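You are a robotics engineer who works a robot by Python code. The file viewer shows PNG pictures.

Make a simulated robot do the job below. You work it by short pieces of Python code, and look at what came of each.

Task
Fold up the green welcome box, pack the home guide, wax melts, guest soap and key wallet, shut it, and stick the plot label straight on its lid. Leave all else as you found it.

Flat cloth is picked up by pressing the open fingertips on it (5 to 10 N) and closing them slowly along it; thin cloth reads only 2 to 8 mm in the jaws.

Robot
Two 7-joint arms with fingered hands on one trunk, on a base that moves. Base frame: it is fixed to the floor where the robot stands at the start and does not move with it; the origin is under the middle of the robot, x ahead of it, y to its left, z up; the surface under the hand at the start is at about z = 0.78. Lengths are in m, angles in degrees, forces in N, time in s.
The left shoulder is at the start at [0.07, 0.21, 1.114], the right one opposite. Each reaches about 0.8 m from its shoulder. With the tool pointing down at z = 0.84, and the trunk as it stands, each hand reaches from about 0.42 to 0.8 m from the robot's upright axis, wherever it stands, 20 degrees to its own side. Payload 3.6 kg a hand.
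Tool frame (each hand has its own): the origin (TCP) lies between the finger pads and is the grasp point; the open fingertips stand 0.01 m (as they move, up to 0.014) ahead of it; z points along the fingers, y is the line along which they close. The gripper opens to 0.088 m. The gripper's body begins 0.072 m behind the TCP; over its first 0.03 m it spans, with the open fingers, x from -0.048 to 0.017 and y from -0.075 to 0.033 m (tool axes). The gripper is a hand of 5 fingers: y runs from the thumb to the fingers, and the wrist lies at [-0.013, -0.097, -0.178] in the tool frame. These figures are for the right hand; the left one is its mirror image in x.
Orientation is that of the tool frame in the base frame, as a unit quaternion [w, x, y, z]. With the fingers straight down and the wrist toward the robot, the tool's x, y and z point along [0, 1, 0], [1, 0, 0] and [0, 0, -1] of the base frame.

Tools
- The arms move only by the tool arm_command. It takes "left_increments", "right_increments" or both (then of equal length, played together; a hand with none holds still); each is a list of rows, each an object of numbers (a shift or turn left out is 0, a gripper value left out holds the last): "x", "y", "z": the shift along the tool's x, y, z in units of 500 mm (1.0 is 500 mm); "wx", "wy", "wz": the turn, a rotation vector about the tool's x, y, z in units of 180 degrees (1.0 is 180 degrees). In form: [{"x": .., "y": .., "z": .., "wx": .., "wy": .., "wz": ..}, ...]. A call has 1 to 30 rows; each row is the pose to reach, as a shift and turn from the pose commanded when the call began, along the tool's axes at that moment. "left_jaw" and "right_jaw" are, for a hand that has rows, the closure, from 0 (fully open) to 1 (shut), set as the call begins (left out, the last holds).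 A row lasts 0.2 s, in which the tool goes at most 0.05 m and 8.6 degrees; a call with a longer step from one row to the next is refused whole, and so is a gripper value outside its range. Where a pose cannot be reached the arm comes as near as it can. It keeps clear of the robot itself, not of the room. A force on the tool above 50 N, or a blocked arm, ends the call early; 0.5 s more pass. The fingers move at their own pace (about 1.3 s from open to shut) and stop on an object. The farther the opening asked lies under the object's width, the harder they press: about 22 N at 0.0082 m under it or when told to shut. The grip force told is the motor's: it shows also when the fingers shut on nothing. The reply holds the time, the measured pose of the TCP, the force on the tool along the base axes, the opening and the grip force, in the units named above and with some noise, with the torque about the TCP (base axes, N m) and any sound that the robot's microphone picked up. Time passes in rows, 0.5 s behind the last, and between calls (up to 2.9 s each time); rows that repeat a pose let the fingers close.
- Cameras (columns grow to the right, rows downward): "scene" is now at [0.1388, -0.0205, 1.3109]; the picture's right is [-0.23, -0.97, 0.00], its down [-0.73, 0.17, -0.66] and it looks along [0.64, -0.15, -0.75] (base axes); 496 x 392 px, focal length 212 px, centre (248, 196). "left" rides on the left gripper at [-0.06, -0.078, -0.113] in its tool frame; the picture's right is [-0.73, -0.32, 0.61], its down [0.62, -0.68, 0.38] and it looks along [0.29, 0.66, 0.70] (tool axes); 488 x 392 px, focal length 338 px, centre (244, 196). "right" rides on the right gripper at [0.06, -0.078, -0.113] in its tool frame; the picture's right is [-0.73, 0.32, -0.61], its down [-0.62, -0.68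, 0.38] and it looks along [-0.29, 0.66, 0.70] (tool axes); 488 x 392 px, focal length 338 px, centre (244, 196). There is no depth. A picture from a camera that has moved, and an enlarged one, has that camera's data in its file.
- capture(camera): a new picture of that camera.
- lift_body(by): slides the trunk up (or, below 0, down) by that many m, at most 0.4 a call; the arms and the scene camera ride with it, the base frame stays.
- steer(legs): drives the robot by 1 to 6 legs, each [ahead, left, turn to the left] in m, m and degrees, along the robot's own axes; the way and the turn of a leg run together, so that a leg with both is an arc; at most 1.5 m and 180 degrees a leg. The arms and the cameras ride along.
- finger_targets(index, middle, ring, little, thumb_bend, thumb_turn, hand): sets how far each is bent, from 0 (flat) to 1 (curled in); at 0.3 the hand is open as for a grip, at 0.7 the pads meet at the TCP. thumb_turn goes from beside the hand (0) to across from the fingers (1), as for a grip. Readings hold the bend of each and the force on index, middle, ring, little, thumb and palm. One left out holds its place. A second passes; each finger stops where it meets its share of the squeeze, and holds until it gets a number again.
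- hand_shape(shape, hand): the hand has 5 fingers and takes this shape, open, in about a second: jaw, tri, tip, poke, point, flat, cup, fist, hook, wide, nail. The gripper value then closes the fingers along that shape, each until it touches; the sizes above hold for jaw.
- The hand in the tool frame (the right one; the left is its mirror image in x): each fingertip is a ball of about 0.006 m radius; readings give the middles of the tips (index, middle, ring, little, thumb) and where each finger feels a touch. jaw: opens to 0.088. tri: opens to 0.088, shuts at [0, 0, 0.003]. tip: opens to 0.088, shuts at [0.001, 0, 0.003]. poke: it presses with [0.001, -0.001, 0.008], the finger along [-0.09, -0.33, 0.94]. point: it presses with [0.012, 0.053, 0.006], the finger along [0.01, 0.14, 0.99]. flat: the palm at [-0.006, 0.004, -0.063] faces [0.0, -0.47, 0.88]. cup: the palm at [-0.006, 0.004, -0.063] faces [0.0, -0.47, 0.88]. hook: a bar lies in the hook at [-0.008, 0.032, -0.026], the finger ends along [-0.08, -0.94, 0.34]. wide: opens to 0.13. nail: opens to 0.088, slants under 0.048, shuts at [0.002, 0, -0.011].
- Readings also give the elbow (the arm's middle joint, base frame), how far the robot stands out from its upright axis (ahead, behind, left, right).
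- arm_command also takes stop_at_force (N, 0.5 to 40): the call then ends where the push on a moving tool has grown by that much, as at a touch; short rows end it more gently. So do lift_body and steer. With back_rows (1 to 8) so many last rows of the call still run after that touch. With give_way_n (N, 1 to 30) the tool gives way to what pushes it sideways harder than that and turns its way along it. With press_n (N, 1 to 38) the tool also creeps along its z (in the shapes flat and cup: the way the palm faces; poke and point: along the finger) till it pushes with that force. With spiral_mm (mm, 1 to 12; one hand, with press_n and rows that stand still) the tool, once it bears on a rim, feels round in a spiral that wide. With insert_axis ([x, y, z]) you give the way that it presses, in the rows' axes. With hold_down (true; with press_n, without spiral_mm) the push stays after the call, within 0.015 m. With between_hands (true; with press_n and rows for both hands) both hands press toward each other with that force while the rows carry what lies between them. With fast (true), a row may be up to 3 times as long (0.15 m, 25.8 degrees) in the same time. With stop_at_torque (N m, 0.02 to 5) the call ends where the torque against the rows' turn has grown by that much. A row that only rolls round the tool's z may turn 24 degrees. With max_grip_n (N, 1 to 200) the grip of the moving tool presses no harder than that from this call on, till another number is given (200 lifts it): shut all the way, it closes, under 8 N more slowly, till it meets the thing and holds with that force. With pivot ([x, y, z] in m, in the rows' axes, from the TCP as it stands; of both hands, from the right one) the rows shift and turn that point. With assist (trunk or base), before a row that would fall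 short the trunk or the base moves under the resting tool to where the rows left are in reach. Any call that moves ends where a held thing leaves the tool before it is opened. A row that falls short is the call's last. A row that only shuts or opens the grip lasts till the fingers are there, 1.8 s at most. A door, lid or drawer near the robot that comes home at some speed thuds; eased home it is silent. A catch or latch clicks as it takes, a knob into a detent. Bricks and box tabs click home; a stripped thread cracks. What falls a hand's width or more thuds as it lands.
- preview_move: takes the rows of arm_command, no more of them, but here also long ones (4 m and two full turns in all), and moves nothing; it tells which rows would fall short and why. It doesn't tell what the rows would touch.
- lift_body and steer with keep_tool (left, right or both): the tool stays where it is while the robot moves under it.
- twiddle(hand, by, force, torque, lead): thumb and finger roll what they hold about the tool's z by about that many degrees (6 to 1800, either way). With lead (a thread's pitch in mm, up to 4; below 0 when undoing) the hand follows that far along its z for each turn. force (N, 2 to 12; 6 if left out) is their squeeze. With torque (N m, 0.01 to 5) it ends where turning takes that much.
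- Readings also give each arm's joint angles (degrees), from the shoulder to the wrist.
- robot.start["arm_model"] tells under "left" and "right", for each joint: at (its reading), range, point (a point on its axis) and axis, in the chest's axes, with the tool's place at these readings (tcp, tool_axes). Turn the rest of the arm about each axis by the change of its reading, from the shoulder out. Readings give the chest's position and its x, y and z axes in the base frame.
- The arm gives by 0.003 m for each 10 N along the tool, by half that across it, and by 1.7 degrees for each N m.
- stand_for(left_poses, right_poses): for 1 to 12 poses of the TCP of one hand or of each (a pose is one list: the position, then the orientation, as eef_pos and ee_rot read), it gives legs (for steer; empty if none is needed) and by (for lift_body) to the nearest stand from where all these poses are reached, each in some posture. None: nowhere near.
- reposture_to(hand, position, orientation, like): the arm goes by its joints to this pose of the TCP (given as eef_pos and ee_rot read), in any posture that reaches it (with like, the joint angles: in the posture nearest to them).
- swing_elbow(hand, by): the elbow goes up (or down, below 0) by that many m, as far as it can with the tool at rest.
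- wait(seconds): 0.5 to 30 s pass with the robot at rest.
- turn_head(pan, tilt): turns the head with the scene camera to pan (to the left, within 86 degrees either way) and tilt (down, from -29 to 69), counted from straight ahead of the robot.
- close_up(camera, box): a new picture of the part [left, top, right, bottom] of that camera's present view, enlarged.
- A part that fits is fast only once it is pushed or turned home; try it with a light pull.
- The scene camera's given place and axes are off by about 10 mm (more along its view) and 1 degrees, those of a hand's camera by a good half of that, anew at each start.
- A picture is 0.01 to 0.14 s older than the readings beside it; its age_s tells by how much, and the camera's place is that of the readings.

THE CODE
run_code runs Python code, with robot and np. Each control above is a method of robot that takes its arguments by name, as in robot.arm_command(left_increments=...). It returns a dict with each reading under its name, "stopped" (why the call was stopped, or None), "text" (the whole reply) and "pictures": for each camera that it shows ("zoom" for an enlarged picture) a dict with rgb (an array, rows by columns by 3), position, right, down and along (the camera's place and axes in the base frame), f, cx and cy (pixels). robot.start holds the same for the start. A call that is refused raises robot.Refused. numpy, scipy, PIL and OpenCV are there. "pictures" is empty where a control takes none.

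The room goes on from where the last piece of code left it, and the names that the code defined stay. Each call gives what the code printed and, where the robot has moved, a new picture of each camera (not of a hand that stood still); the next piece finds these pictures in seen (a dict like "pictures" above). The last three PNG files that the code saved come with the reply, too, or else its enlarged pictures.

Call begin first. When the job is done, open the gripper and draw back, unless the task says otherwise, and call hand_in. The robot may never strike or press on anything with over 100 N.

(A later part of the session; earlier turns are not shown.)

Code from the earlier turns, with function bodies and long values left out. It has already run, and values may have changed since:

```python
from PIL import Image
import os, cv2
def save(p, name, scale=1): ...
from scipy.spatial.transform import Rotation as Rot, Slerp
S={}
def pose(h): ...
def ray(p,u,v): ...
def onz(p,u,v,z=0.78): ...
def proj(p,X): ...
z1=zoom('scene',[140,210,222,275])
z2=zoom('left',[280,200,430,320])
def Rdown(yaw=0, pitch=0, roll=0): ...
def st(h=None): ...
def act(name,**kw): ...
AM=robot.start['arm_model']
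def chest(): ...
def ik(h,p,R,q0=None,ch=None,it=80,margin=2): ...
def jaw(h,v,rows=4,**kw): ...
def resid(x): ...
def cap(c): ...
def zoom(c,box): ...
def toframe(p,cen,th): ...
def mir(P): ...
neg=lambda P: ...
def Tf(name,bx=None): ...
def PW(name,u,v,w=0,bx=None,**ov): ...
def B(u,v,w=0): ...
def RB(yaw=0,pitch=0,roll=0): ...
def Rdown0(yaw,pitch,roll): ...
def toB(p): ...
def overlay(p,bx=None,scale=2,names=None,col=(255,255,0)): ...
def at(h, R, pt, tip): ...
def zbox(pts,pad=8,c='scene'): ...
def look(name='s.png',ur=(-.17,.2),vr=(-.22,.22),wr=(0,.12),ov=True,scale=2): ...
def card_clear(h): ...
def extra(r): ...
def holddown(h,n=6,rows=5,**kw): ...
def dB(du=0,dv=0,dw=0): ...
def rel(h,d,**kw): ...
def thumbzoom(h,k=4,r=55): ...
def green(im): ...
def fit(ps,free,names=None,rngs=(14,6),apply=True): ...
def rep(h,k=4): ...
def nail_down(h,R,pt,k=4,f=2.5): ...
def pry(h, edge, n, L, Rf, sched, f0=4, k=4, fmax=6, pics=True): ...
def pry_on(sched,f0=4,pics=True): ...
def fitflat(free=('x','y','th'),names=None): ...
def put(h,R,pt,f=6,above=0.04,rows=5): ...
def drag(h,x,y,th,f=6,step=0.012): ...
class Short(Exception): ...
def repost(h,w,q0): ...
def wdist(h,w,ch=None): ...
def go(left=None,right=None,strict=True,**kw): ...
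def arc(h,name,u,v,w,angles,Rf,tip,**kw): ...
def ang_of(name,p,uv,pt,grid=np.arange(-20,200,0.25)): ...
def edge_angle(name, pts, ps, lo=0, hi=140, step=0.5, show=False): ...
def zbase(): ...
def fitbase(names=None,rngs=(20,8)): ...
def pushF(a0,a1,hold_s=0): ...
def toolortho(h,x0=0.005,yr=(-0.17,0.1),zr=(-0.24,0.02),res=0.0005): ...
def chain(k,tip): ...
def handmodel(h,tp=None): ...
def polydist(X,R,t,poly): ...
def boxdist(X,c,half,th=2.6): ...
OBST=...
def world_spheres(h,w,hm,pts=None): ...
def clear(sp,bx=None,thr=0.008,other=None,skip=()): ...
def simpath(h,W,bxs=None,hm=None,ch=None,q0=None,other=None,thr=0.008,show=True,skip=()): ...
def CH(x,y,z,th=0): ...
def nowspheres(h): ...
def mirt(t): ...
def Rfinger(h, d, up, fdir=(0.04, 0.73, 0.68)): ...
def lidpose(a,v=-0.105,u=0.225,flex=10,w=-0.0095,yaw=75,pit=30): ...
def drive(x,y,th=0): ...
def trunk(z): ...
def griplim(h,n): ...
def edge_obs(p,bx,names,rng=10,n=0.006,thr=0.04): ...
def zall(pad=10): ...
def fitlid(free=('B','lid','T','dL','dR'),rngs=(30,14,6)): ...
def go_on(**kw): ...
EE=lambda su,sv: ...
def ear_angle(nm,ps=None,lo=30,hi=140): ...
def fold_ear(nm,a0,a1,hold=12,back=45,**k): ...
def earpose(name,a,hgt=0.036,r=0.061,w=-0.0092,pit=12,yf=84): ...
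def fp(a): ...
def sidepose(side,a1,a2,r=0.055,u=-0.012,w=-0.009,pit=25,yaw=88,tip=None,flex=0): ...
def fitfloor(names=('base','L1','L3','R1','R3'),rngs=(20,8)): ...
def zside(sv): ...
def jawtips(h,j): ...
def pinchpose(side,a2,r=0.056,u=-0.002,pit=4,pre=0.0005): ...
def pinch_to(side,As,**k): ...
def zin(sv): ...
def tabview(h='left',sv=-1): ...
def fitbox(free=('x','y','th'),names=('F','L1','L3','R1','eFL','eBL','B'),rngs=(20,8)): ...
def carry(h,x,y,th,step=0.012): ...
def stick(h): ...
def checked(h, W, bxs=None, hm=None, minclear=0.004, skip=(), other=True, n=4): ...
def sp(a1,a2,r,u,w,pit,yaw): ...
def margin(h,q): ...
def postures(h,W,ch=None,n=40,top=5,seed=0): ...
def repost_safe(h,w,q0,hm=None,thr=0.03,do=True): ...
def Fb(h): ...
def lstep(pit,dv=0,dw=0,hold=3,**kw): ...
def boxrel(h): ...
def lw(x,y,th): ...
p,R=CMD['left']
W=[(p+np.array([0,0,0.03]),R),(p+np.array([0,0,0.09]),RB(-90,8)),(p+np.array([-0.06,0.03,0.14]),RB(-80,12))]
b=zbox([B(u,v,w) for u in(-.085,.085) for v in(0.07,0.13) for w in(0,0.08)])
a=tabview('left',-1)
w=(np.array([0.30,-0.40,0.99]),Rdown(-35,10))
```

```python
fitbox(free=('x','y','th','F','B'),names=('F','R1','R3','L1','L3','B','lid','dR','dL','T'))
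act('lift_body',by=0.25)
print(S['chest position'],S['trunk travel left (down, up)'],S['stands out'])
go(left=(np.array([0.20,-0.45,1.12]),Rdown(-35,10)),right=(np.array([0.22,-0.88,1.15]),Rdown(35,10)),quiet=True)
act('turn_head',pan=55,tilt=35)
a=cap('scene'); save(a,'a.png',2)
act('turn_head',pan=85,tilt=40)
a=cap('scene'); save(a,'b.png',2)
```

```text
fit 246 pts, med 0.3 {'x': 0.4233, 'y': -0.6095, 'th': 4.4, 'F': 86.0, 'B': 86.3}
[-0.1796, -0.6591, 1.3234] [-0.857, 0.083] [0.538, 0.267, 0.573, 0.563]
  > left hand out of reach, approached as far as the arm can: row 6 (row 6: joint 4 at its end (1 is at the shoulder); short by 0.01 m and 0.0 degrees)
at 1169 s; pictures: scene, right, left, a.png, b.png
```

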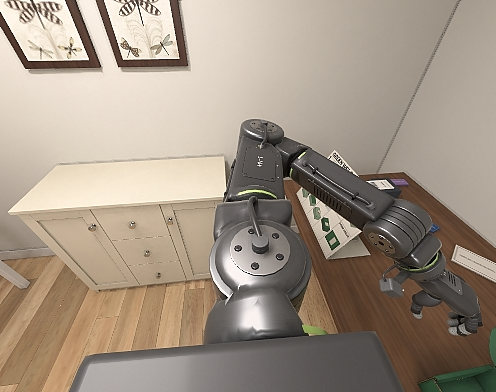

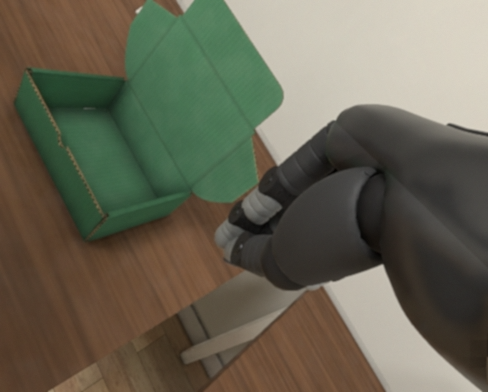

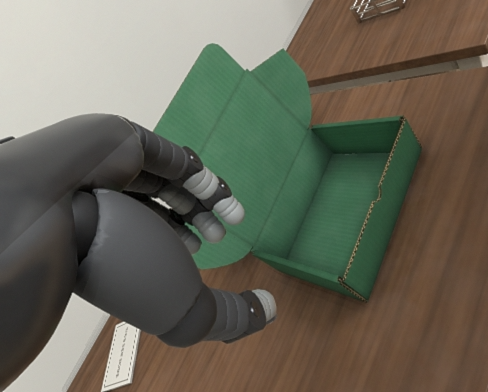

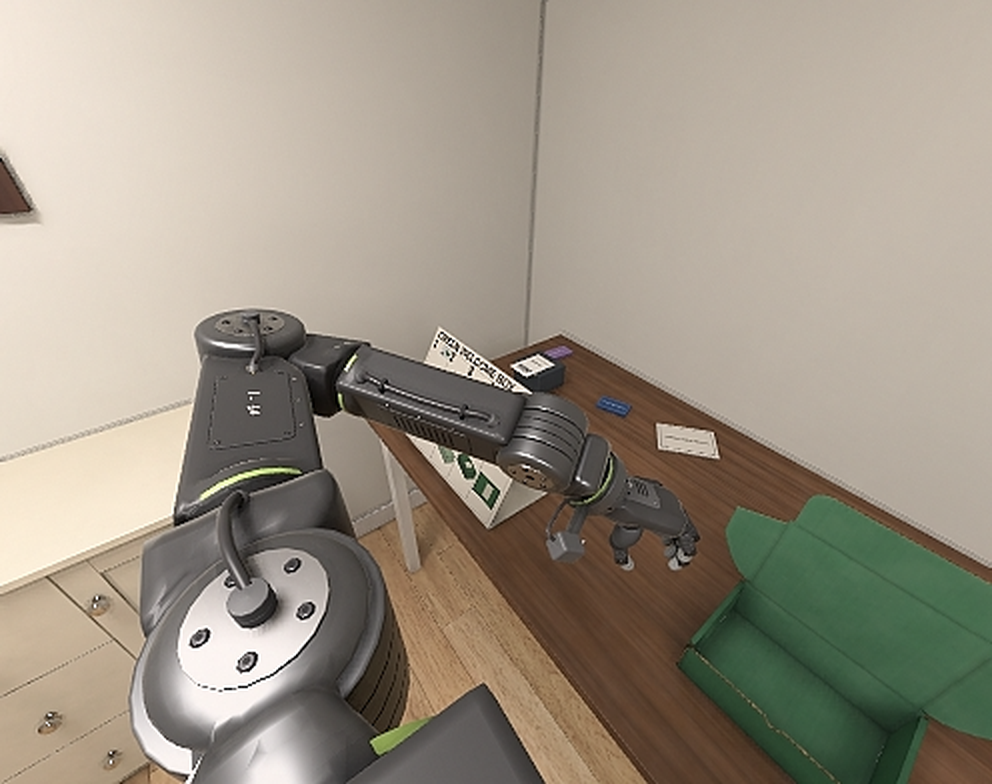

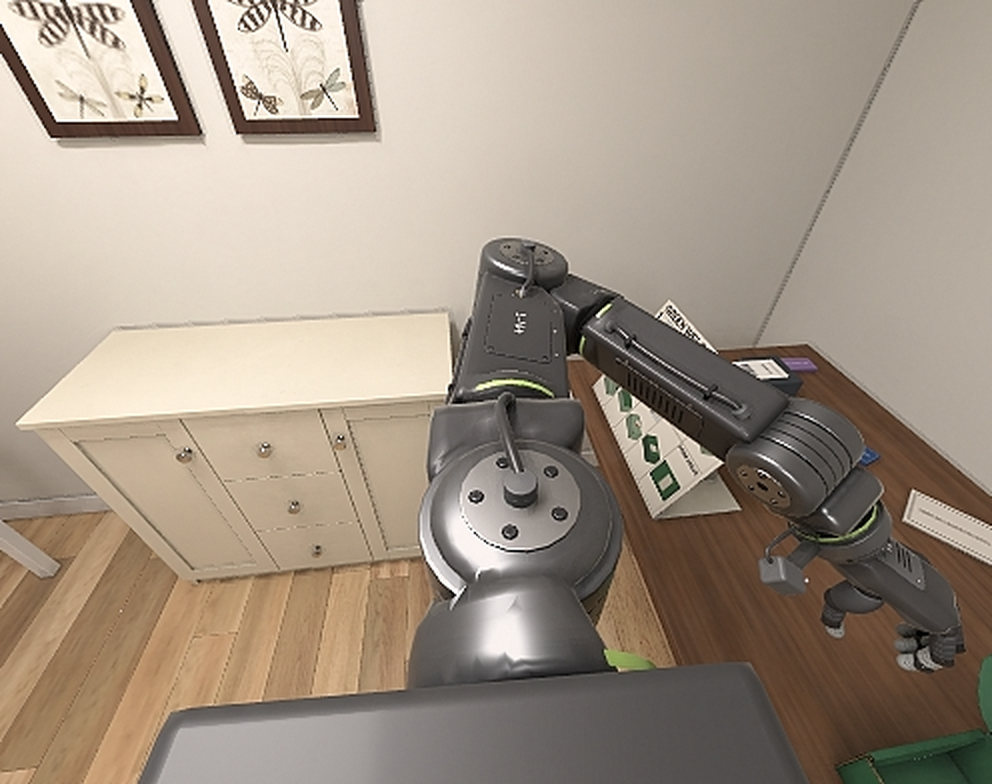

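```python
pb=a
for nm,uv,z in (('drawer foot L',(192/2,581/2),0),('drawer foot R',(418/2,560/2),0),('wall base',(100/2,508/2),0),('wall base2',(5/2,516/2),0)):
    print(nm,onz(pb,uv,z))
act('turn_head',pan=35,tilt=35)
pa=cap('scene'); save(pa,'a.png',2)
z1=zbox([(0.7,-0.28,0.78),(0.92,-0.28,0.78),(0.7,-0.06,0.78),(0.92,-0.06,0.78)]); save(z1,'b.png',2)
z2=zbox([(0.55,0.15,0.78),(0.92,0.15,0.78),(0.55,0.42,0.86),(0.92,0.42,0.86)]); save(z2,'c.png',2)
```

```text
Traceback (most recent call last):
  File "code122", line 3, in <module>
    print(nm,onz(pb,uv,z))
             ~~~^^^^^^^^^
  File "code7", line 18, in onz
    o,d=ray(p,u,v); return o+d*(z-o[2])/d[2]
        ~~~^^^^^^^
  File "code7", line 15, in ray
    d=np.array(p['along'])+np.array(p['right'])*(u-p['cx'])/p['f']+np.array(p['down'])*(v-p['cy'])/p['f']
                                                 ~^~~~~~~~
TypeError: unsupported operand type(s) for -: 'tuple' and 'float'
at 1169 s; pictures: none, as the robot has not moved
```

```python
for nm,uv,z in (('drawer foot L',(192/2,581/2),0),('drawer foot R',(418/2,560/2),0),('wall base',(100/2,508/2),0),('wall base2',(5/2,516/2),0)):
    print(nm,onz(pb,*uv,z))
act('turn_head',pan=35,tilt=35)
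pa=cap('scene'); save(pa,'a.png',2)
z1=zbox([(0.7,-0.28,0.78),(0.92,-0.28,0.78),(0.7,-0.06,0.78),(0.92,-0.06,0.78)]); save(z1,'b.png',2)
z2=zbox([(0.55,0.15,0.78),(0.92,0.15,0.78),(0.55,0.42,0.86),(0.92,0.42,0.86)]); save(z2,'c.png',2)
```

```text
drawer foot L [-1.1857  0.25    0.    ]
drawer foot R [-0.3656  0.2734  0.    ]
wall base [-1.7199  0.6009  0.    ]
wall base2 [-2.0877  0.5878  0.    ]
at 1171 s; pictures: scene, a.png, b.png, c.png
```

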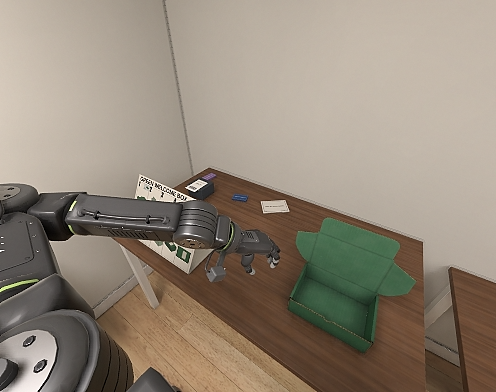

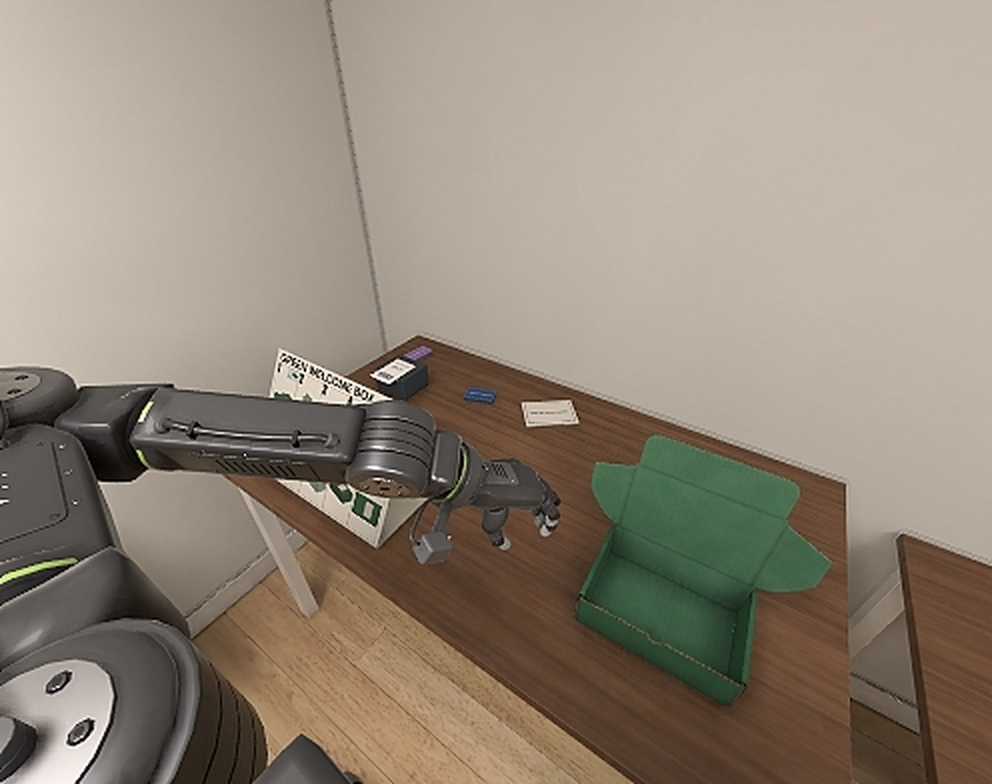

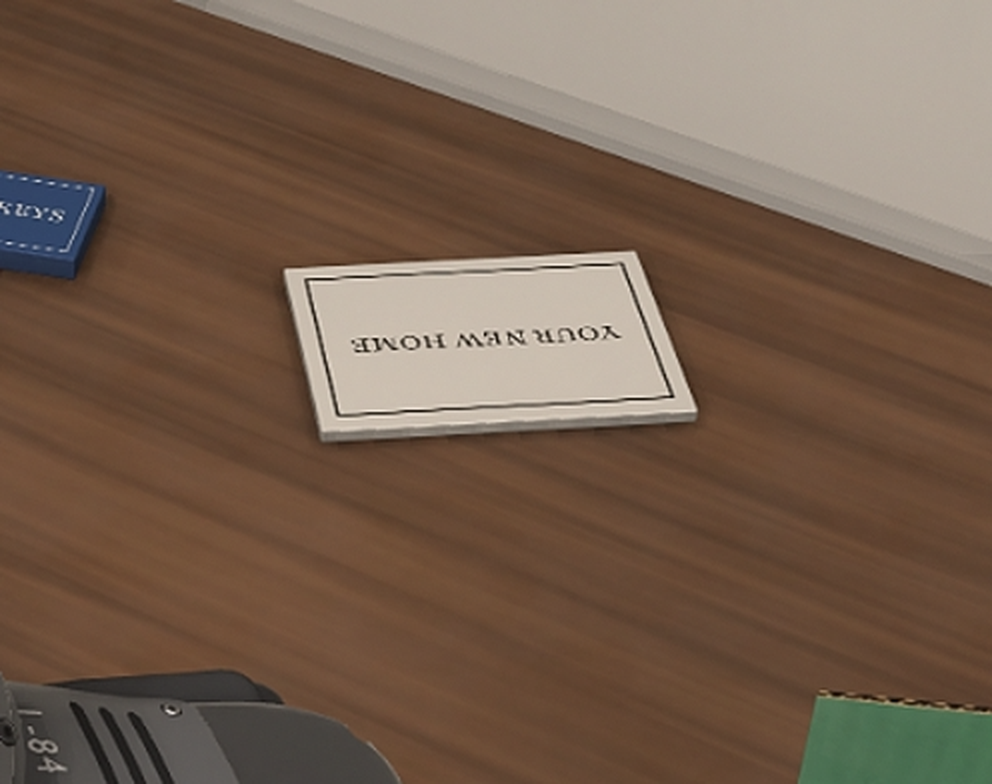

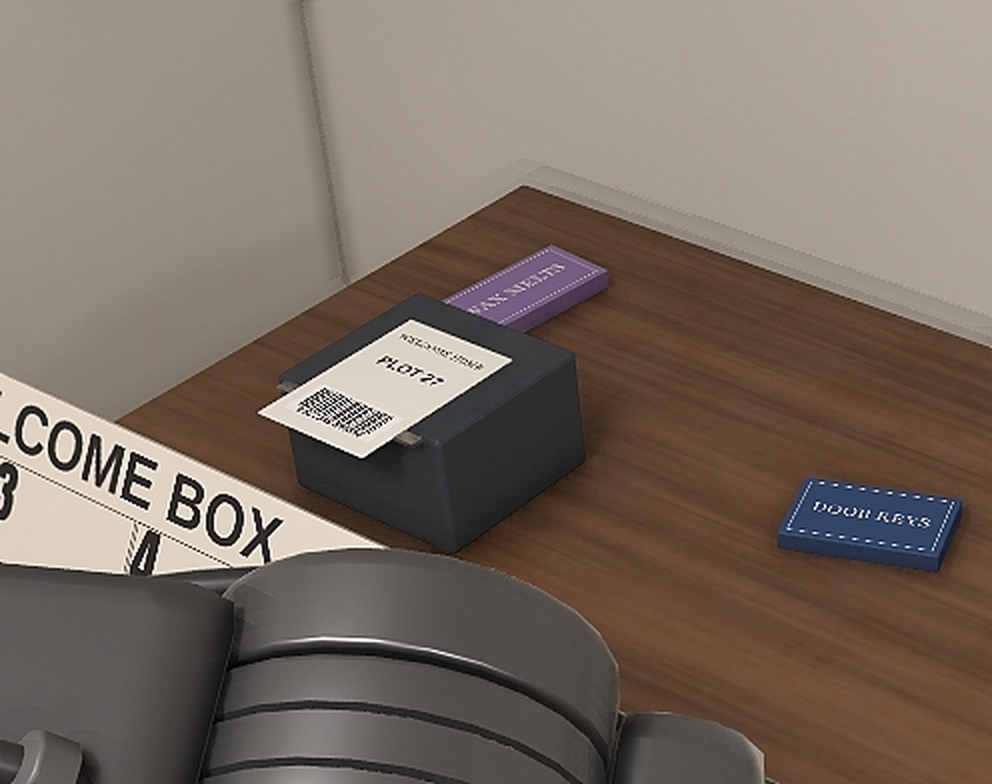

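```python
V1=dict(guide=z1,disp=z2,pa=pa)
print(S['right_joint angles'],S['left_joint angles'])
print(AM['right']['point'])
for w in [(np.array([0.22,-0.85,1.05]),Rdown(90,10)),(np.array([0.20,-0.85,1.05]),Rdown(120,10)),(np.array([0.2,-0.82,1.05]),Rdown(140,15))]:
    print(wdist('right',w))
W=[(np.array([0.24,-0.88,1.1]),Rdown(60,10)),(np.array([0.22,-0.85,1.05]),Rdown(90,10)),(np.array([0.20,-0.85,1.05]),Rdown(120,10)),(np.array([0.2,-0.82,1.05]),Rdown(140,15))]
simpath('right',W,other=nowspheres('left'),thr=0.04)
```

```text
[111.9, 88.9, -115.7, 141.2, 68.4, -43.0, 26.0] [91.4, 88.9, -100.7, 144.0, 59.8, -41.7, 31.6]
[[0.0673, -0.1421, 0.0003], [0.0673, -0.21, 0.0004], [0.0813, -0.2833, 0.0542], [0.1421, -0.4474, 0.1821], [0.2326, -0.411, 0.1795], [0.3893, -0.2966, 0.1396], [0.4226, -0.2966, 0.0958]]
0.3811773793387233
0.4140015454918995
0.449169987870127
0 [ 106   80 -120  124  107  -33  -31] e=0 
1 [  94   69 -117  112  132  -43  -75] e=0 
2 [  92   60 -114  104  137  -65  -97] e=0 
3 [  90   48 -113   94  141  -78 -110] e=0
at 1171 s; pictures: none, as the robot has not moved
```

```python
go(right=W[:3],step=0.03)
pr=cap('right'); save(pr,'a.png',2)
print(pr['position'],pr['along'])
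act('turn_head',pan=0,tilt=69)
ps=cap('scene'); save(ps,'b.png',2)
```

```text
right: p=[ 0.2015 -0.8508  1.0512] dcmd=[ 1.5 -0.8  1.2]mm/0.3deg F=[0.3, 0.3, 0.6] ff=[0.0, 0.0, 0.1, 0.0, 0.0, 0.0] gap=0.0 q=[92.6, 60.7, -114.1, 105.0, 136.5, -64.8, -96.7]
[ 0.2035 -0.9674  1.1515] [-0.136   0.8075 -0.574 ]
at 1175 s; pictures: scene, right, a.png, b.png
```

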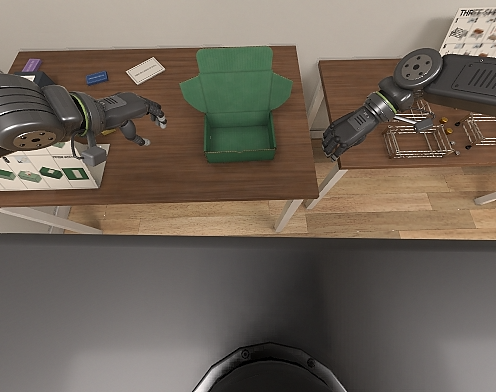

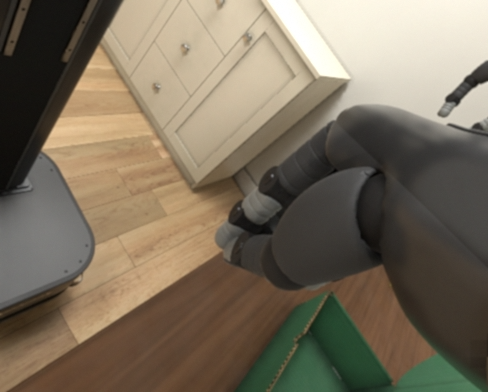

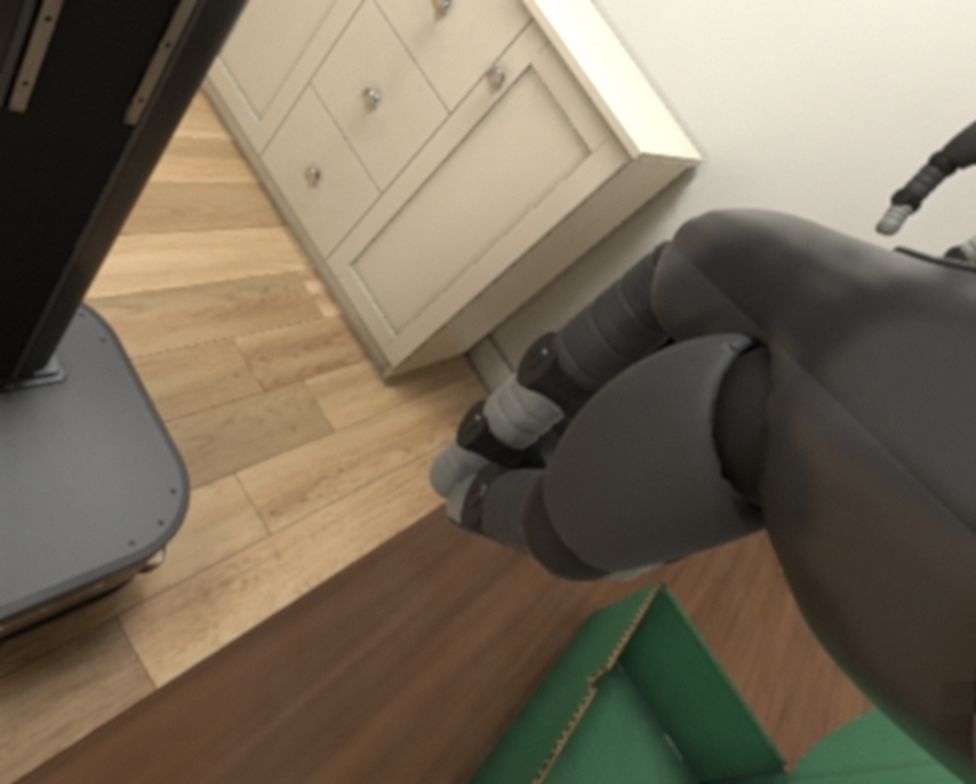

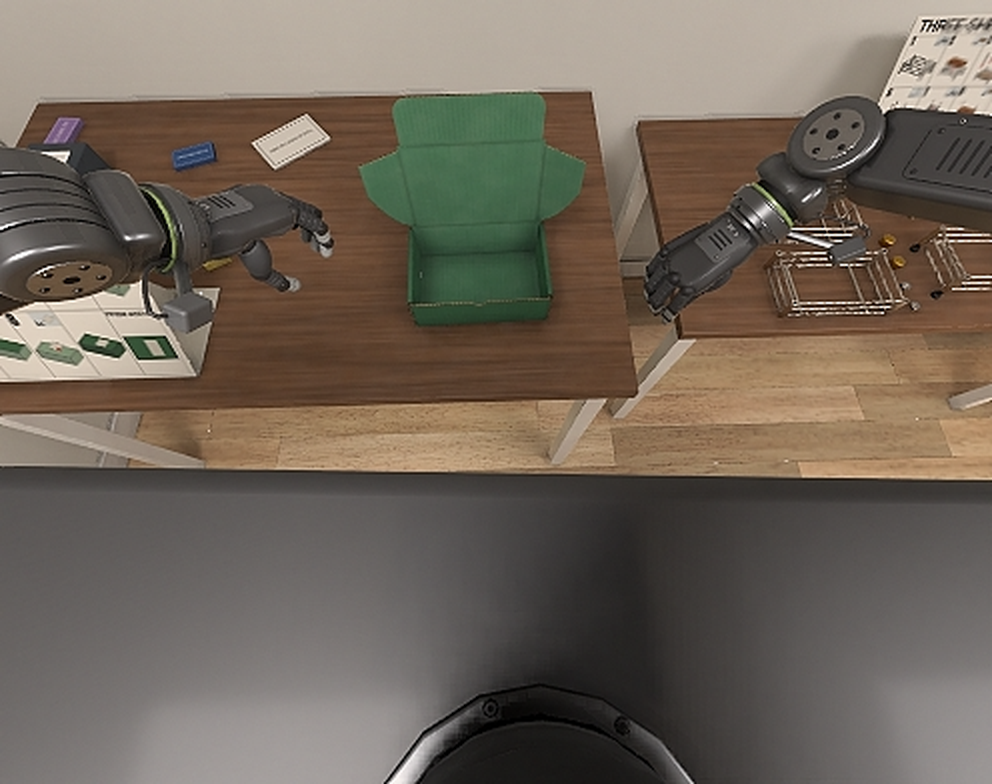

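```python
for z in (0.2,0.25,0.3):
    print(z,'col foot',onz(pr,55/2,365/2,z),onz(pr,0,385/2,z),'base corner',onz(pr,180/2,520/2,z),'base rear-left',onz(pr,95/2,312/2,z),'front',onz(pr,0,620/2,z))
print('chest corner',onz(pr,388/2,380/2,0),'chest back',onz(pr,468/2,352/2,0))
for z in (0.75,0.8,0.85): print(z,onz(pr,640/2,152/2,z),onz(pr,702/2,160/2,z))
W=[(np.array([0.20,-0.84,1.1]),Rdown(125,30)),(np.array([0.2,-0.80,1.12]),Rdown(135,50))]
print([wdist('right',w) for w in W])
simpath('right',W,other=nowspheres('left'),thr=0.04)
```

```text
0.2 col foot [-0.2837 -0.5173  0.2   ] [-0.2672 -0.5933  0.2   ] base corner [-0.003  -0.4588  0.2   ] base rear-left [-0.3638 -0.4268  0.2   ] front [ 0.0301 -0.702   0.2   ]
0.25 col foot [-0.2581 -0.541   0.25  ] [-0.2425 -0.613   0.25  ] base corner [ 0.0078 -0.4856  0.25  ] base rear-left [-0.334  -0.4552  0.25  ] front [ 0.0392 -0.7159  0.25  ]
0.3 col foot [-0.2325 -0.5646  0.3   ] [-0.2177 -0.6326  0.3   ] base corner [ 0.0187 -0.5123  0.3   ] base rear-left [-0.3042 -0.4836  0.3   ] front [ 0.0483 -0.7299  0.3   ]
chest corner [-0.1913  0.3004  0.    ] chest back [-0.2074  0.6718  0.    ]
0.75 [-0.3085  0.6334  0.75  ] [-0.3333  1.1724  0.75  ]
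0.8 [-0.2448  0.434   0.8   ] [-0.2665  0.906   0.8   ]
0.85 [-0.181   0.2347  0.85  ] [-0.1996  0.6395  0.85  ]
[np.float64(0.45062123173796403), np.float64(0.49396565421094324)]
0 [  96   56 -120   95  161  -78 -112] e=2 
1 [  75   55  -95   97  161  -78 -106] e=53
at 1175 s; pictures: none, as the robot has not moved
```

```python
ZT=0.7805
def height(p,top,bot,z0=ZT):
    b=onz(p,bot[0]/2,bot[1]/2,z0); o,d=ray(p,top[0]/2,top[1]/2)
    t=((b-o)[:2]@d[:2])/(d[:2]@d[:2]); return (o+t*d)[2]-z0
def rect(P):
    P=np.array(P)[:,:2]; c=P.mean(0); e=[(P[1]-P[0]+P[2]-P[3])/2,(P[3]-P[0]+P[2]-P[1])/2]
    return dict(c=np.round(c,4),l=[round(float(np.linalg.norm(x)),4) for x in e],a=[round(float(np.degrees(np.arctan2(x[1],x[0]))),1) for x in e])
z1=V1['guide']; z2=V1['disp']
h=height(z1,(321,433),(322,442)); print('guide h',h,height(z1,(697,412),(697,421)))
print(rect([onz(z1,u/2,v/2,ZT+h) for u,v in((284,269),(635,251),(697,412),(321,433))]))
h=height(z2,(779,532),(779,549)); print('wallet h',h,height(z2,(939,553),(937,571)))
print(rect([onz(z2,u/2,v/2,ZT+h) for u,v in((805,478),(963,499),(939,553),(779,532))]))
h=height(z2,(608,271),(608,290)); print('wax h',h)
print([onz(z2,u/2,v/2,ZT+h) for u,v in((551,245),(608,271),(445,303),(525,315))])
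h=height(z2,(445,444),(455,553)); print('disp h',h,height(z2,(575,354),(585,459)))
print(rect([onz(z2,u/2,v/2,ZT+h) for u,v in((417,293),(575,354),(445,444),(282,370))]),[onz(z2,u/2,v/2,ZT) for u,v in((455,553),(585,459),(298,487))])
print('label',rect([onz(z2,u/2,v/2,ZT+h+0.002) for u,v in((412,319),(513,360),(363,459),(257,412))]))
print('chest front',[onz(ps,248,236,S['chest position'][2]+dz)-S['chest position'] for dz in(0.05,0.07,0.09)])
```

```text
guide h 0.004483103510851683 0.00444411645041265
{'c': array([ 0.8165, -0.1587]), 'l': [0.1478, 0.1054], 'a': [-48.9, -139.1]}
wallet h 0.011374001726185856 0.012002292969338857
{'c': array([0.7632, 0.0517]), 'l': [0.0891, 0.0517], 'a': [-66.4, -157.6]}
wax h 0.013764357359289492
[array([0.8739, 0.3974, 0.7943]), array([0.8709, 0.345 , 0.7943]), array([0.7822, 0.3991, 0.7943]), array([0.801 , 0.3492, 0.7943])]
disp h 0.07044983962601481 0.0703480587041122
{'c': array([0.6683, 0.2834]), 'l': [0.1218, 0.1034], 'a': [-88.3, -177.7]} [array([0.6151, 0.2211, 0.7805]), array([0.7223, 0.2265, 0.7805]), array([0.6069, 0.3369, 0.7805])]
label {'c': array([0.637 , 0.2825]), 'l': [0.0776, 0.1151], 'a': [-88.0, -177.5]}
chest front [array([0.133 , 0.0097, 0.05  ]), array([0.1294, 0.0096, 0.07  ]), array([0.1258, 0.0095, 0.09  ])]
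at 1175 s; pictures: none, as the robot has not moved
```

```python
print('leg',onz(V1['pa'],310/2,612/2,0),'corner',onz(V1['pa'],420/2,335/2,ZT),'wallbase',onz(V1['pa'],200/2,636/2,0))
go(right=[(np.array([0.22,-0.85,1.05]),Rdown(90,10)),(np.array([0.24,-0.88,1.1]),Rdown(60,10)),(np.array([0.28,-0.86,1.16]),Rdown(35,10))],quiet=True)
griplim('right',200)
act('hand_shape',shape='wide',hand='right')
WT={}
for j in (0,0.1,0.15,0.2,0.3):
    jaw('right',j,rows=4); WT[j]=np.array(S['right_fingertips']); print(j,S['right_finger_gap'],S['right_fingertips'],S['right_bend'])
act('turn_head',pan=0,tilt=45)
z=zbox([pose('right')[0]+d for d in([-.1,-.1,-.02],[.1,.1,.12])]); save(z,'a.png',2)
```

```text
leg [0.1909 0.4066 0.    ] corner [0.9442 0.4819 0.7805] wallbase [-0.0825  0.6414 -0.    ]
0 0.1298 [[0.0052, 0.0707, -0.0133], [-0.009, 0.0715, -0.0106], [-0.0233, 0.0708, -0.0139], [-0.039, 0.065, -0.0324], [0.0002, -0.0718, -0.0126]] [0.12, 0.15, 0.12, 0.0, 0.0, 1.0]
0.1 0.1157 [[0.0051, 0.0638, -0.0058], [-0.0091, 0.0651, -0.0065], [-0.0231, 0.0651, -0.009], [-0.0366, 0.061, -0.0275], [-0.0005, -0.0656, -0.0067]] [0.19, 0.2, 0.18, 0.07, 0.0, 1.0]
0.15 0.1109 [[0.0044, 0.0599, -0.0049], [-0.0098, 0.0618, -0.0034], [-0.0232, 0.0612, -0.0067], [-0.0362, 0.0572, -0.0234], [0.0, -0.0614, -0.005]] [0.23, 0.22, 0.21, 0.13, 0.0, 1.0]
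0.2 0.1032 [[0.0053, 0.0573, -0.0016], [-0.0086, 0.0581, -0.0013], [-0.0218, 0.058, -0.0033], [-0.0361, 0.0551, -0.0218], [-0.0002, -0.0584, -0.0025]] [0.25, 0.25, 0.24, 0.18, 0.01, 0.99]
0.3 0.0909 [[0.005, 0.0502, 0.0009], [-0.009, 0.0506, 0.0031], [-0.0236, 0.0519, 0.0002], [-0.036, 0.05, -0.0189], [0.0001, -0.0519, 0.0015]] [0.31, 0.29, 0.29, 0.28, 0.26, 0.97]
at 1188 s; pictures: scene, right, a.png
```

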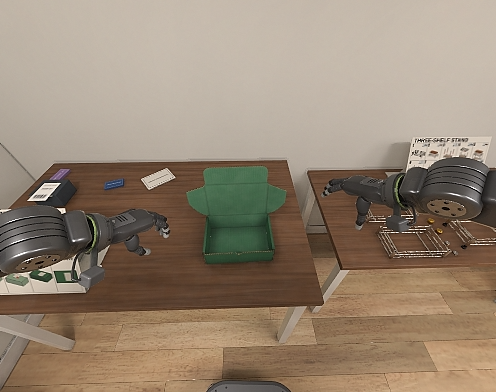

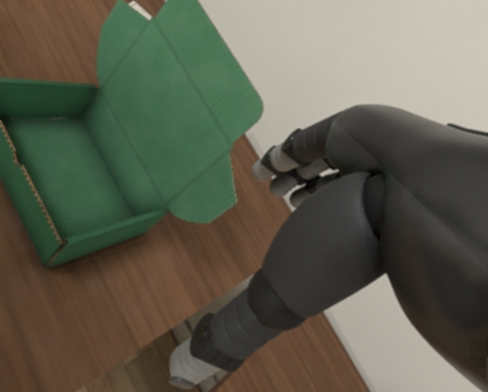

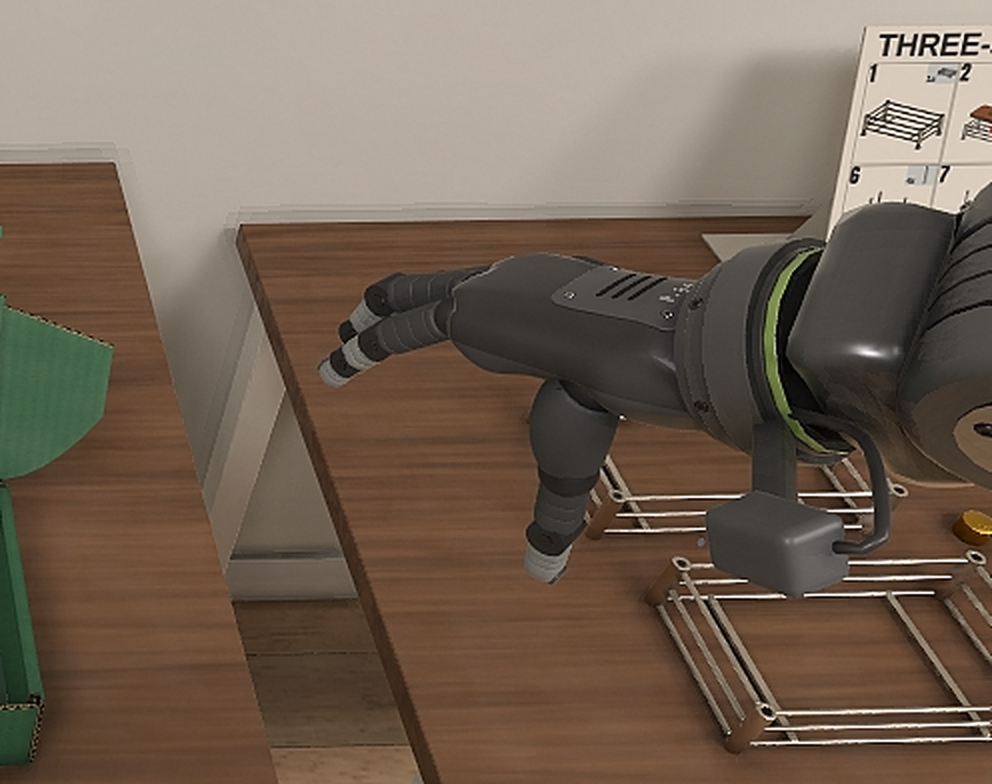

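```python
src='''
ITEM={'guide':dict(c=np.array([0.8165,-0.1587]),l=(0.148,0.105,0.0045),a=-49.0),'wallet':dict(c=np.array([0.7632,0.0517]),l=(0.089,0.052,0.012),a=-67.0),
'wax':dict(c=np.array([0.818,0.373]),l=(0.11,0.052,0.014),a=-2.0),'soap':dict(c=np.array([0.502,-0.056]),l=(0.07,0.05,0.02),a=0.0)}
OBST['disp']=(np.array([0.668,0.283,0.8155]),np.array([0.053,0.062,0.036]))
OBST['label']=(np.array([0.60,0.2825,0.853]),np.array([0.022,0.04,0.002]))
OBST['wallL']=(np.array([0.0,0.765,1.0]),np.array([2.0,0.1,1.2]))
OBST['wallB']=(np.array([1.075,0.0,1.0]),np.array([0.1,2.0,1.2]))
OBST['drawers']=(np.array([-0.7,0.43,0.43]),np.array([0.53,0.215,0.43]))
OBST['legL']=(np.array([0.195,0.41,0.38]),np.array([0.025,0.025,0.38]))
OBST['legR']=(np.array([0.25,-0.85,0.38]),np.array([0.025,0.025,0.38]))
OBST['cardback']=(np.array([0.32,0.115,0.79]),np.array([0.11,0.215,0.012]))
def body(x,y,z,th):
    P=[];r=[];N=[]
    for a in np.linspace(-0.187,0.17,6):
        for b in np.linspace(-0.16,0.16,5): P.append([a,b,0.2]); r.append(0.08); N.append('base')
    for a in(-0.17,-0.08):
        for b in(-0.08,0,0.08):
            for c in np.arange(0.3,1.3,0.06): P.append([a,b,c]); r.append(0.04); N.append('col')
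    for a in np.linspace(-0.05,0.11,4):
        for b in np.linspace(-0.13,0.13,6):
            for c in np.linspace(-0.17,0.05,5): P.append([a,b,z+c]); r.append(0.03); N.append('chest')
    for b in(-0.21,0.21): P.append([0.067,b,z]); r.append(0.075); N.append('shoulder')
    R=Rot.from_euler('z',th,degrees=True).as_matrix()
    return np.array(P)@R.T+[x,y,0],np.array(r),np.array(N)
def mind(sp,skip=()):
    o=clear(sp,thr=0.15,skip=skip)
    if not o: return 150,''
    k=min(o,key=lambda s:float(s.split(':')[1])); return float(k.split(':')[1]),k
QN=[80,45,-98,100,100,-45,-10]
def trystand(h,W,x,y,z,th,hm=None,q0=QN):
    ch=CH(x,y,z,th); sh=ch[0]+ch[1]@[0.0673,0.21*(1 if h=='left' else -1),0]; q=q0; out=[]; wd=0; md=(150,''); mg=99
    hm=handmodel(h) if hm is None else hm; rg=np.array(AM[h]['range'])
    for w in W:
        wr=w[0]+w[1]@np.array([0.013 if h=='left' else -0.013,-0.097,-0.178]); wd=max(wd,np.linalg.norm(wr-sh))
        if wd>0.575: return None
        q,e,pts=ik(h,*w,q0=q,ch=ch,margin=3)
        if e>0.001: return None
        X,r,N=world_spheres(h,w,hm,pts); m=np.isin(N,['fore','upper','wrist'])
        md=min(md,mind((X[m],r[m],N[m]))); mg=min(mg,np.minimum(q-rg[:,0],rg[:,1]-q).min()); out.append(np.round(q).astype(int))
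    return dict(st=(x,y,z,th),wd=round(wd,3),arm=md,body=mind(body(x,y,z,th)),mg=round(mg),q=out[-1])
'''
open('lib4.py','w').write(src); exec(src)
G=ITEM['guide']; wg=(np.r_[G['c'],ZT+0.005],Rdown(41,0))
hmW=handmodel('right',WT[0.2])
for x,y,z,th in [(0.08,-0.25,1.12,30),(0.08,-0.3,1.12,40),(0.1,-0.3,1.15,40),(0.1,-0.25,1.15,30),(0.12,-0.3,1.15,30),(0.05,-0.25,1.12,45),(0.1,-0.2,1.2,40)]:
    print(trystand('right',[(wg[0]+[0,0,0.1],wg[1]),wg],x,y,z,th,hmW))
hmWL=handmodel('left',mirt(WT[0.2]))
for x,y,z,th in [(0.12,-0.45,1.15,0),(0.12,-0.45,1.2,-20),(0.1,-0.4,1.2,-20)]:
    print(trystand('left',[(wg[0]+[0,0,0.1],wg[1]),wg],x,y,z,th,hmWL))
```

```text
{'st': (0.08, -0.25, 1.12, 30), 'wd': np.float64(0.557), 'arm': (10.0, 'T/upper:10'), 'body': (90.0, 'table/col:90'), 'mg': 37, 'q': array([  78,   38, -101,   55,   86,  -33,   11])}
{'st': (0.08, -0.3, 1.12, 40), 'wd': np.float64(0.543), 'arm': (-6.0, 'T/upper:-6'), 'body': (73.0, 'table/col:73'), 'mg': 37, 'q': array([  79,   48, -103,   62,   79,  -33,   23])}
{'st': (0.1, -0.3, 1.15, 40), 'wd': np.float64(0.534), 'arm': (5.0, 'T/upper:5'), 'body': (53.0, 'table/col:53'), 'mg': 39, 'q': array([  77,   48, -105,   65,   71,  -30,   32])}
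{'st': (0.1, -0.25, 1.15, 30), 'wd': np.float64(0.549), 'arm': (14.0, 'T/upper:14'), 'body': (70.0, 'table/col:70'), 'mg': 40, 'q': array([  76,   39, -103,   59,   79,  -30,   19])}
{'st': (0.12, -0.3, 1.15, 30), 'wd': np.float64(0.549), 'arm': (-4.0, 'T/upper:-4'), 'body': (53.0, 'table/col:53'), 'mg': 39, 'q': array([  77,   33, -105,   59,   73,  -31,   30])}
{'st': (0.05, -0.25, 1.12, 45), 'wd': np.float64(0.543), 'arm': (14.0, 'T/upper:14'), 'body': (91.0, 'table/col:91'), 'mg': 37, 'q': array([  77,   60, -102,   62,   88,  -30,   10])}
{'st': (0.1, -0.2, 1.2, 40), 'wd': np.float64(0.529), 'arm': (56.0, 'T/upper:56'), 'body': (49.0, 'table/col:49'), 'mg': 40, 'q': array([  70,   58, -107,   68,   76,  -19,   24])}
None
{'st': (0.12, -0.45, 1.2, -20), 'wd': np.float64(0.539), 'arm': (54.0, 'card/upper:54'), 'body': (68.0, 'table/col:68'), 'mg': 16, 'q': array([  69,   55, -105,   64,   48,  -52,   98])}
{'st': (0.1, -0.4, 1.2, -20), 'wd': np.float64(0.553), 'arm': (33.0, 'card/upper:33'), 'body': (86.0, 'table/col:86'), 'mg': 14, 'q': array([  69,   46, -103,   57,   49,  -55,   97])}
at 1188 s; pictures: none, as the robot has not moved
```

```python
src='''
def chestpose(x,y,z,yaw,pit,roll=0):
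    c,C=chest(); th=np.degrees(np.arctan2(C[1,0],C[0,0])); Rz=Rot.from_euler('z',th,degrees=True).as_matrix()
    return (c+Rz@[x,y,z],Rdown(yaw+th,pit,roll))
def allspheres():
    c,C=chest(); out=[]
    for h in('left','right'):
        X,r,N=nowspheres(h); out.append(((X-c)@C,r,np.array([h[0].upper()+n for n in N])))
    return tuple(np.concatenate([o[i] for o in out]) for i in range(3))
def drivecheck(P,extra=None,skip=()):
    X,r,N=allspheres(); c,C=chest(); cur=np.array([c[0],c[1],c[2],np.degrees(np.arctan2(C[1,0],C[0,0]))]); res=[]
    for p in P:
        p=np.array(p,float); ma=(150,''); mb=(150,'')
        for t in np.linspace(0,1,9)[1:]:
            s=cur*(1-t)+p*t; ch=CH(*s)
            ma=min(ma,mind((X@ch[1].T+ch[0],r,N),skip)); mb=min(mb,mind(body(*s)))
        print(p,ma,mb); cur=p; res.append(min(ma[0],mb[0]))
    return min(res)
def goto(x,y,th):
    # straight leg, then turn on the spot
    c,C=chest(); a=np.degrees(np.arctan2(C[1,0],C[0,0])); d=C.T@np.array([x-c[0],y-c[1],0]); legs=[]
    if np.hypot(d[0],d[1])>0.004: legs.append([float(d[0]),float(d[1]),0])
    if abs(th-a)>0.4: legs.append([0,0,float(th-a)])
    if legs: r=act('steer',legs=legs)
    c,C=chest(); print('at',c,round(np.degrees(np.arctan2(C[1,0],C[0,0])),1))
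def here():
    c,C=chest(); return (c[0],c[1],c[2],np.degrees(np.arctan2(C[1,0],C[0,0])))
'''
open('lib4.py','a').write(src); exec(src)
wl=chestpose(0.45,0.2,0.0,-25,35); wr=chestpose(0.48,-0.16,-0.1,20,15)
print(wdist('left',wl),wdist('right',wr))
simpath('left',[wl]); simpath('right',[wr])
go(left=wl,right=wr,step=0.03)
print(S['left_elbow'],S['right_elbow'])
drivecheck([(0.0,-0.3,1.32,0),(0.0,-0.3,1.32,35),(0.09,-0.2,1.32,35),(0.09,-0.2,1.2,35)])
```

```text
0.2533582076874618 0.289744652517026
0 [105  85 -83 141  61 -45  49] e=1 
0 [ 116   65 -108  134   57  -55   63] e=0 
  !! far from command ['left']
left: p=[ 0.279  -0.4562  1.3298] dcmd=[10.7203  2.4051  6.    ]mm/0.3deg F=[-0.1, -0.1, -0.1] ff=[0.0, 0.0, 0.0, 0.0, 0.0, 0.0] gap=0.0352 q=[104.6, 84.5, -81.4, 139.3, 63.3, -44.8, 46.8]
right: p=[ 0.2991 -0.8183  1.2218] dcmd=[ 0.4243  0.2719 -2.    ]mm/0.2deg F=[0.6, 0.7, -0.5] ff=[0.1, 0.0, 0.0, 0.0, 0.0, 0.0] gap=0.0909 q=[117.7, 64.7, -110.5, 134.3, 56.1, -54.0, 64.0]
left: p=[ 0.279  -0.4562  1.3298] dcmd=[0. 0. 0.]mm/0.0deg F=[-0.1, -0.1, -0.1] ff=[0.0, 0.0, 0.0, 0.0, 0.0, 0.0] gap=0.0352 q=[104.6, 84.5, -81.4, 139.3, 63.3, -44.8, 46.8]
right: p=[ 0.2991 -0.8183  1.2218] dcmd=[ 0.4243  0.2719 -2.    ]mm/0.2deg F=[0.6, 0.7, -0.5] ff=[0.1, 0.0, 0.0, 0.0, 0.0, 0.0] gap=0.0909 q=[117.7, 64.7, -110.5, 134.3, 56.1, -54.0, 64.0]
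Traceback (most recent call last):
  File "code130", line 33, in <module>
    go(left=wl,right=wr,step=0.03)
    ~~^^^^^^^^^^^^^^^^^^^^^^^^^^^^
  File "code39", line 17, in go
    if strict and (r['stopped']=='short' or (r['stopped'] and not('stop_at_force' in kw or 'stop_at_torque' in kw))): raise Short(r['stopped'])
                                                                                                                      ^^^^^^^^^^^^^^^^^^^^^^^^^
Short: short
at 1191 s; pictures: scene, right, left
```

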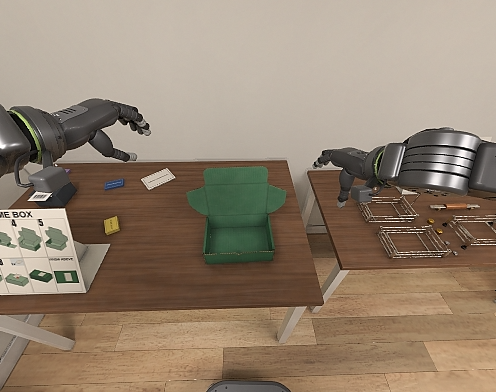

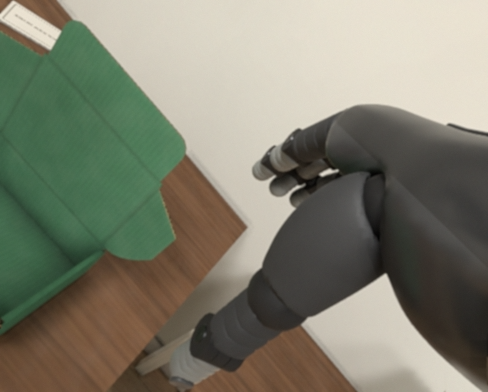

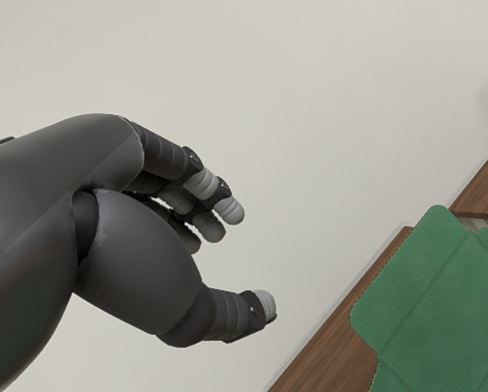

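```python
print(S['left_elbow'],S['right_elbow'])
drivecheck([(0.0,-0.3,1.32,0),(0.0,-0.3,1.32,35),(0.09,-0.2,1.32,35),(0.09,-0.2,1.2,35)])
print(trystand('right',[(wg[0]+[0,0,0.1],wg[1]),wg],0.09,-0.2,1.2,35,hmW,q0=S['right_joint angles']))
```

```text
[-0.059, -0.1469, 1.3439] [0.0286, -1.1368, 1.388]
[ 0.   -0.3   1.32  0.  ] (132.0, 'T/Rmiddletip:132') (133.0, 'legR/base:133')
[ 0.   -0.3   1.32 35.  ] (141.0, 'T/Rthumbtip:141') (150, '')
[ 0.09 -0.2   1.32 35.  ] (150, '') (69.0, 'table/col:69')
[ 0.09 -0.2   1.2  35.  ] (115.0, 'T/Rupper:115') (69.0, 'table/col:69')
{'st': (0.09, -0.2, 1.2, 35), 'wd': np.float64(0.55), 'arm': (81.0, 'T/upper:81'), 'body': (69.0, 'table/col:69'), 'mg': 21, 'q': array([  78,   46, -123,   59,   99,  -14,   10])}
at 1191 s; pictures: none, as the robot has not moved
```

```python
goto(0.0,-0.3,35)
goto(0.085,-0.2,35)
act('turn_head',pan=-15,tilt=45)
ps=cap('scene'); save(ps,'a.png',2)
def ipts(n,pad=0.02):
    I=ITEM[n]; a=np.radians(I['a']); e1=np.array([np.cos(a),np.sin(a)]); e2=np.array([-e1[1],e1[0]])
    return np.array([np.r_[I['c']+s*(I['l'][0]/2+pad)*e1+t*(I['l'][1]/2+pad)*e2,ZT+I['l'][2]] for s,t in((1,1),(1,-1),(-1,-1),(-1,1))])
def drawpoly(p,P,scale=2,col=(255,255,0),im=None):
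    if im is None: im=np.array(Image.fromarray(p['rgb']).resize((int(p['rgb'].shape[1]*scale),int(p['rgb'].shape[0]*scale)),Image.LANCZOS))
    ov=im.copy(); cv2.polylines(ov,[np.round((proj(p,P)*scale-0.5)*16).astype(np.int32)],True,col,1,cv2.LINE_AA,4)
    return cv2.addWeighted(im,0.4,ov,0.6,0)
zg=zbox(ipts('guide')); save(drawpoly(zg,ipts('guide',0)),'b.png',1)
```

```text
at [ 0.0001 -0.2953  1.3249] 35.5
at [ 0.0842 -0.2006  1.3233] 35.0
at 1199 s; pictures: scene, right, left, a.png, b.png
```

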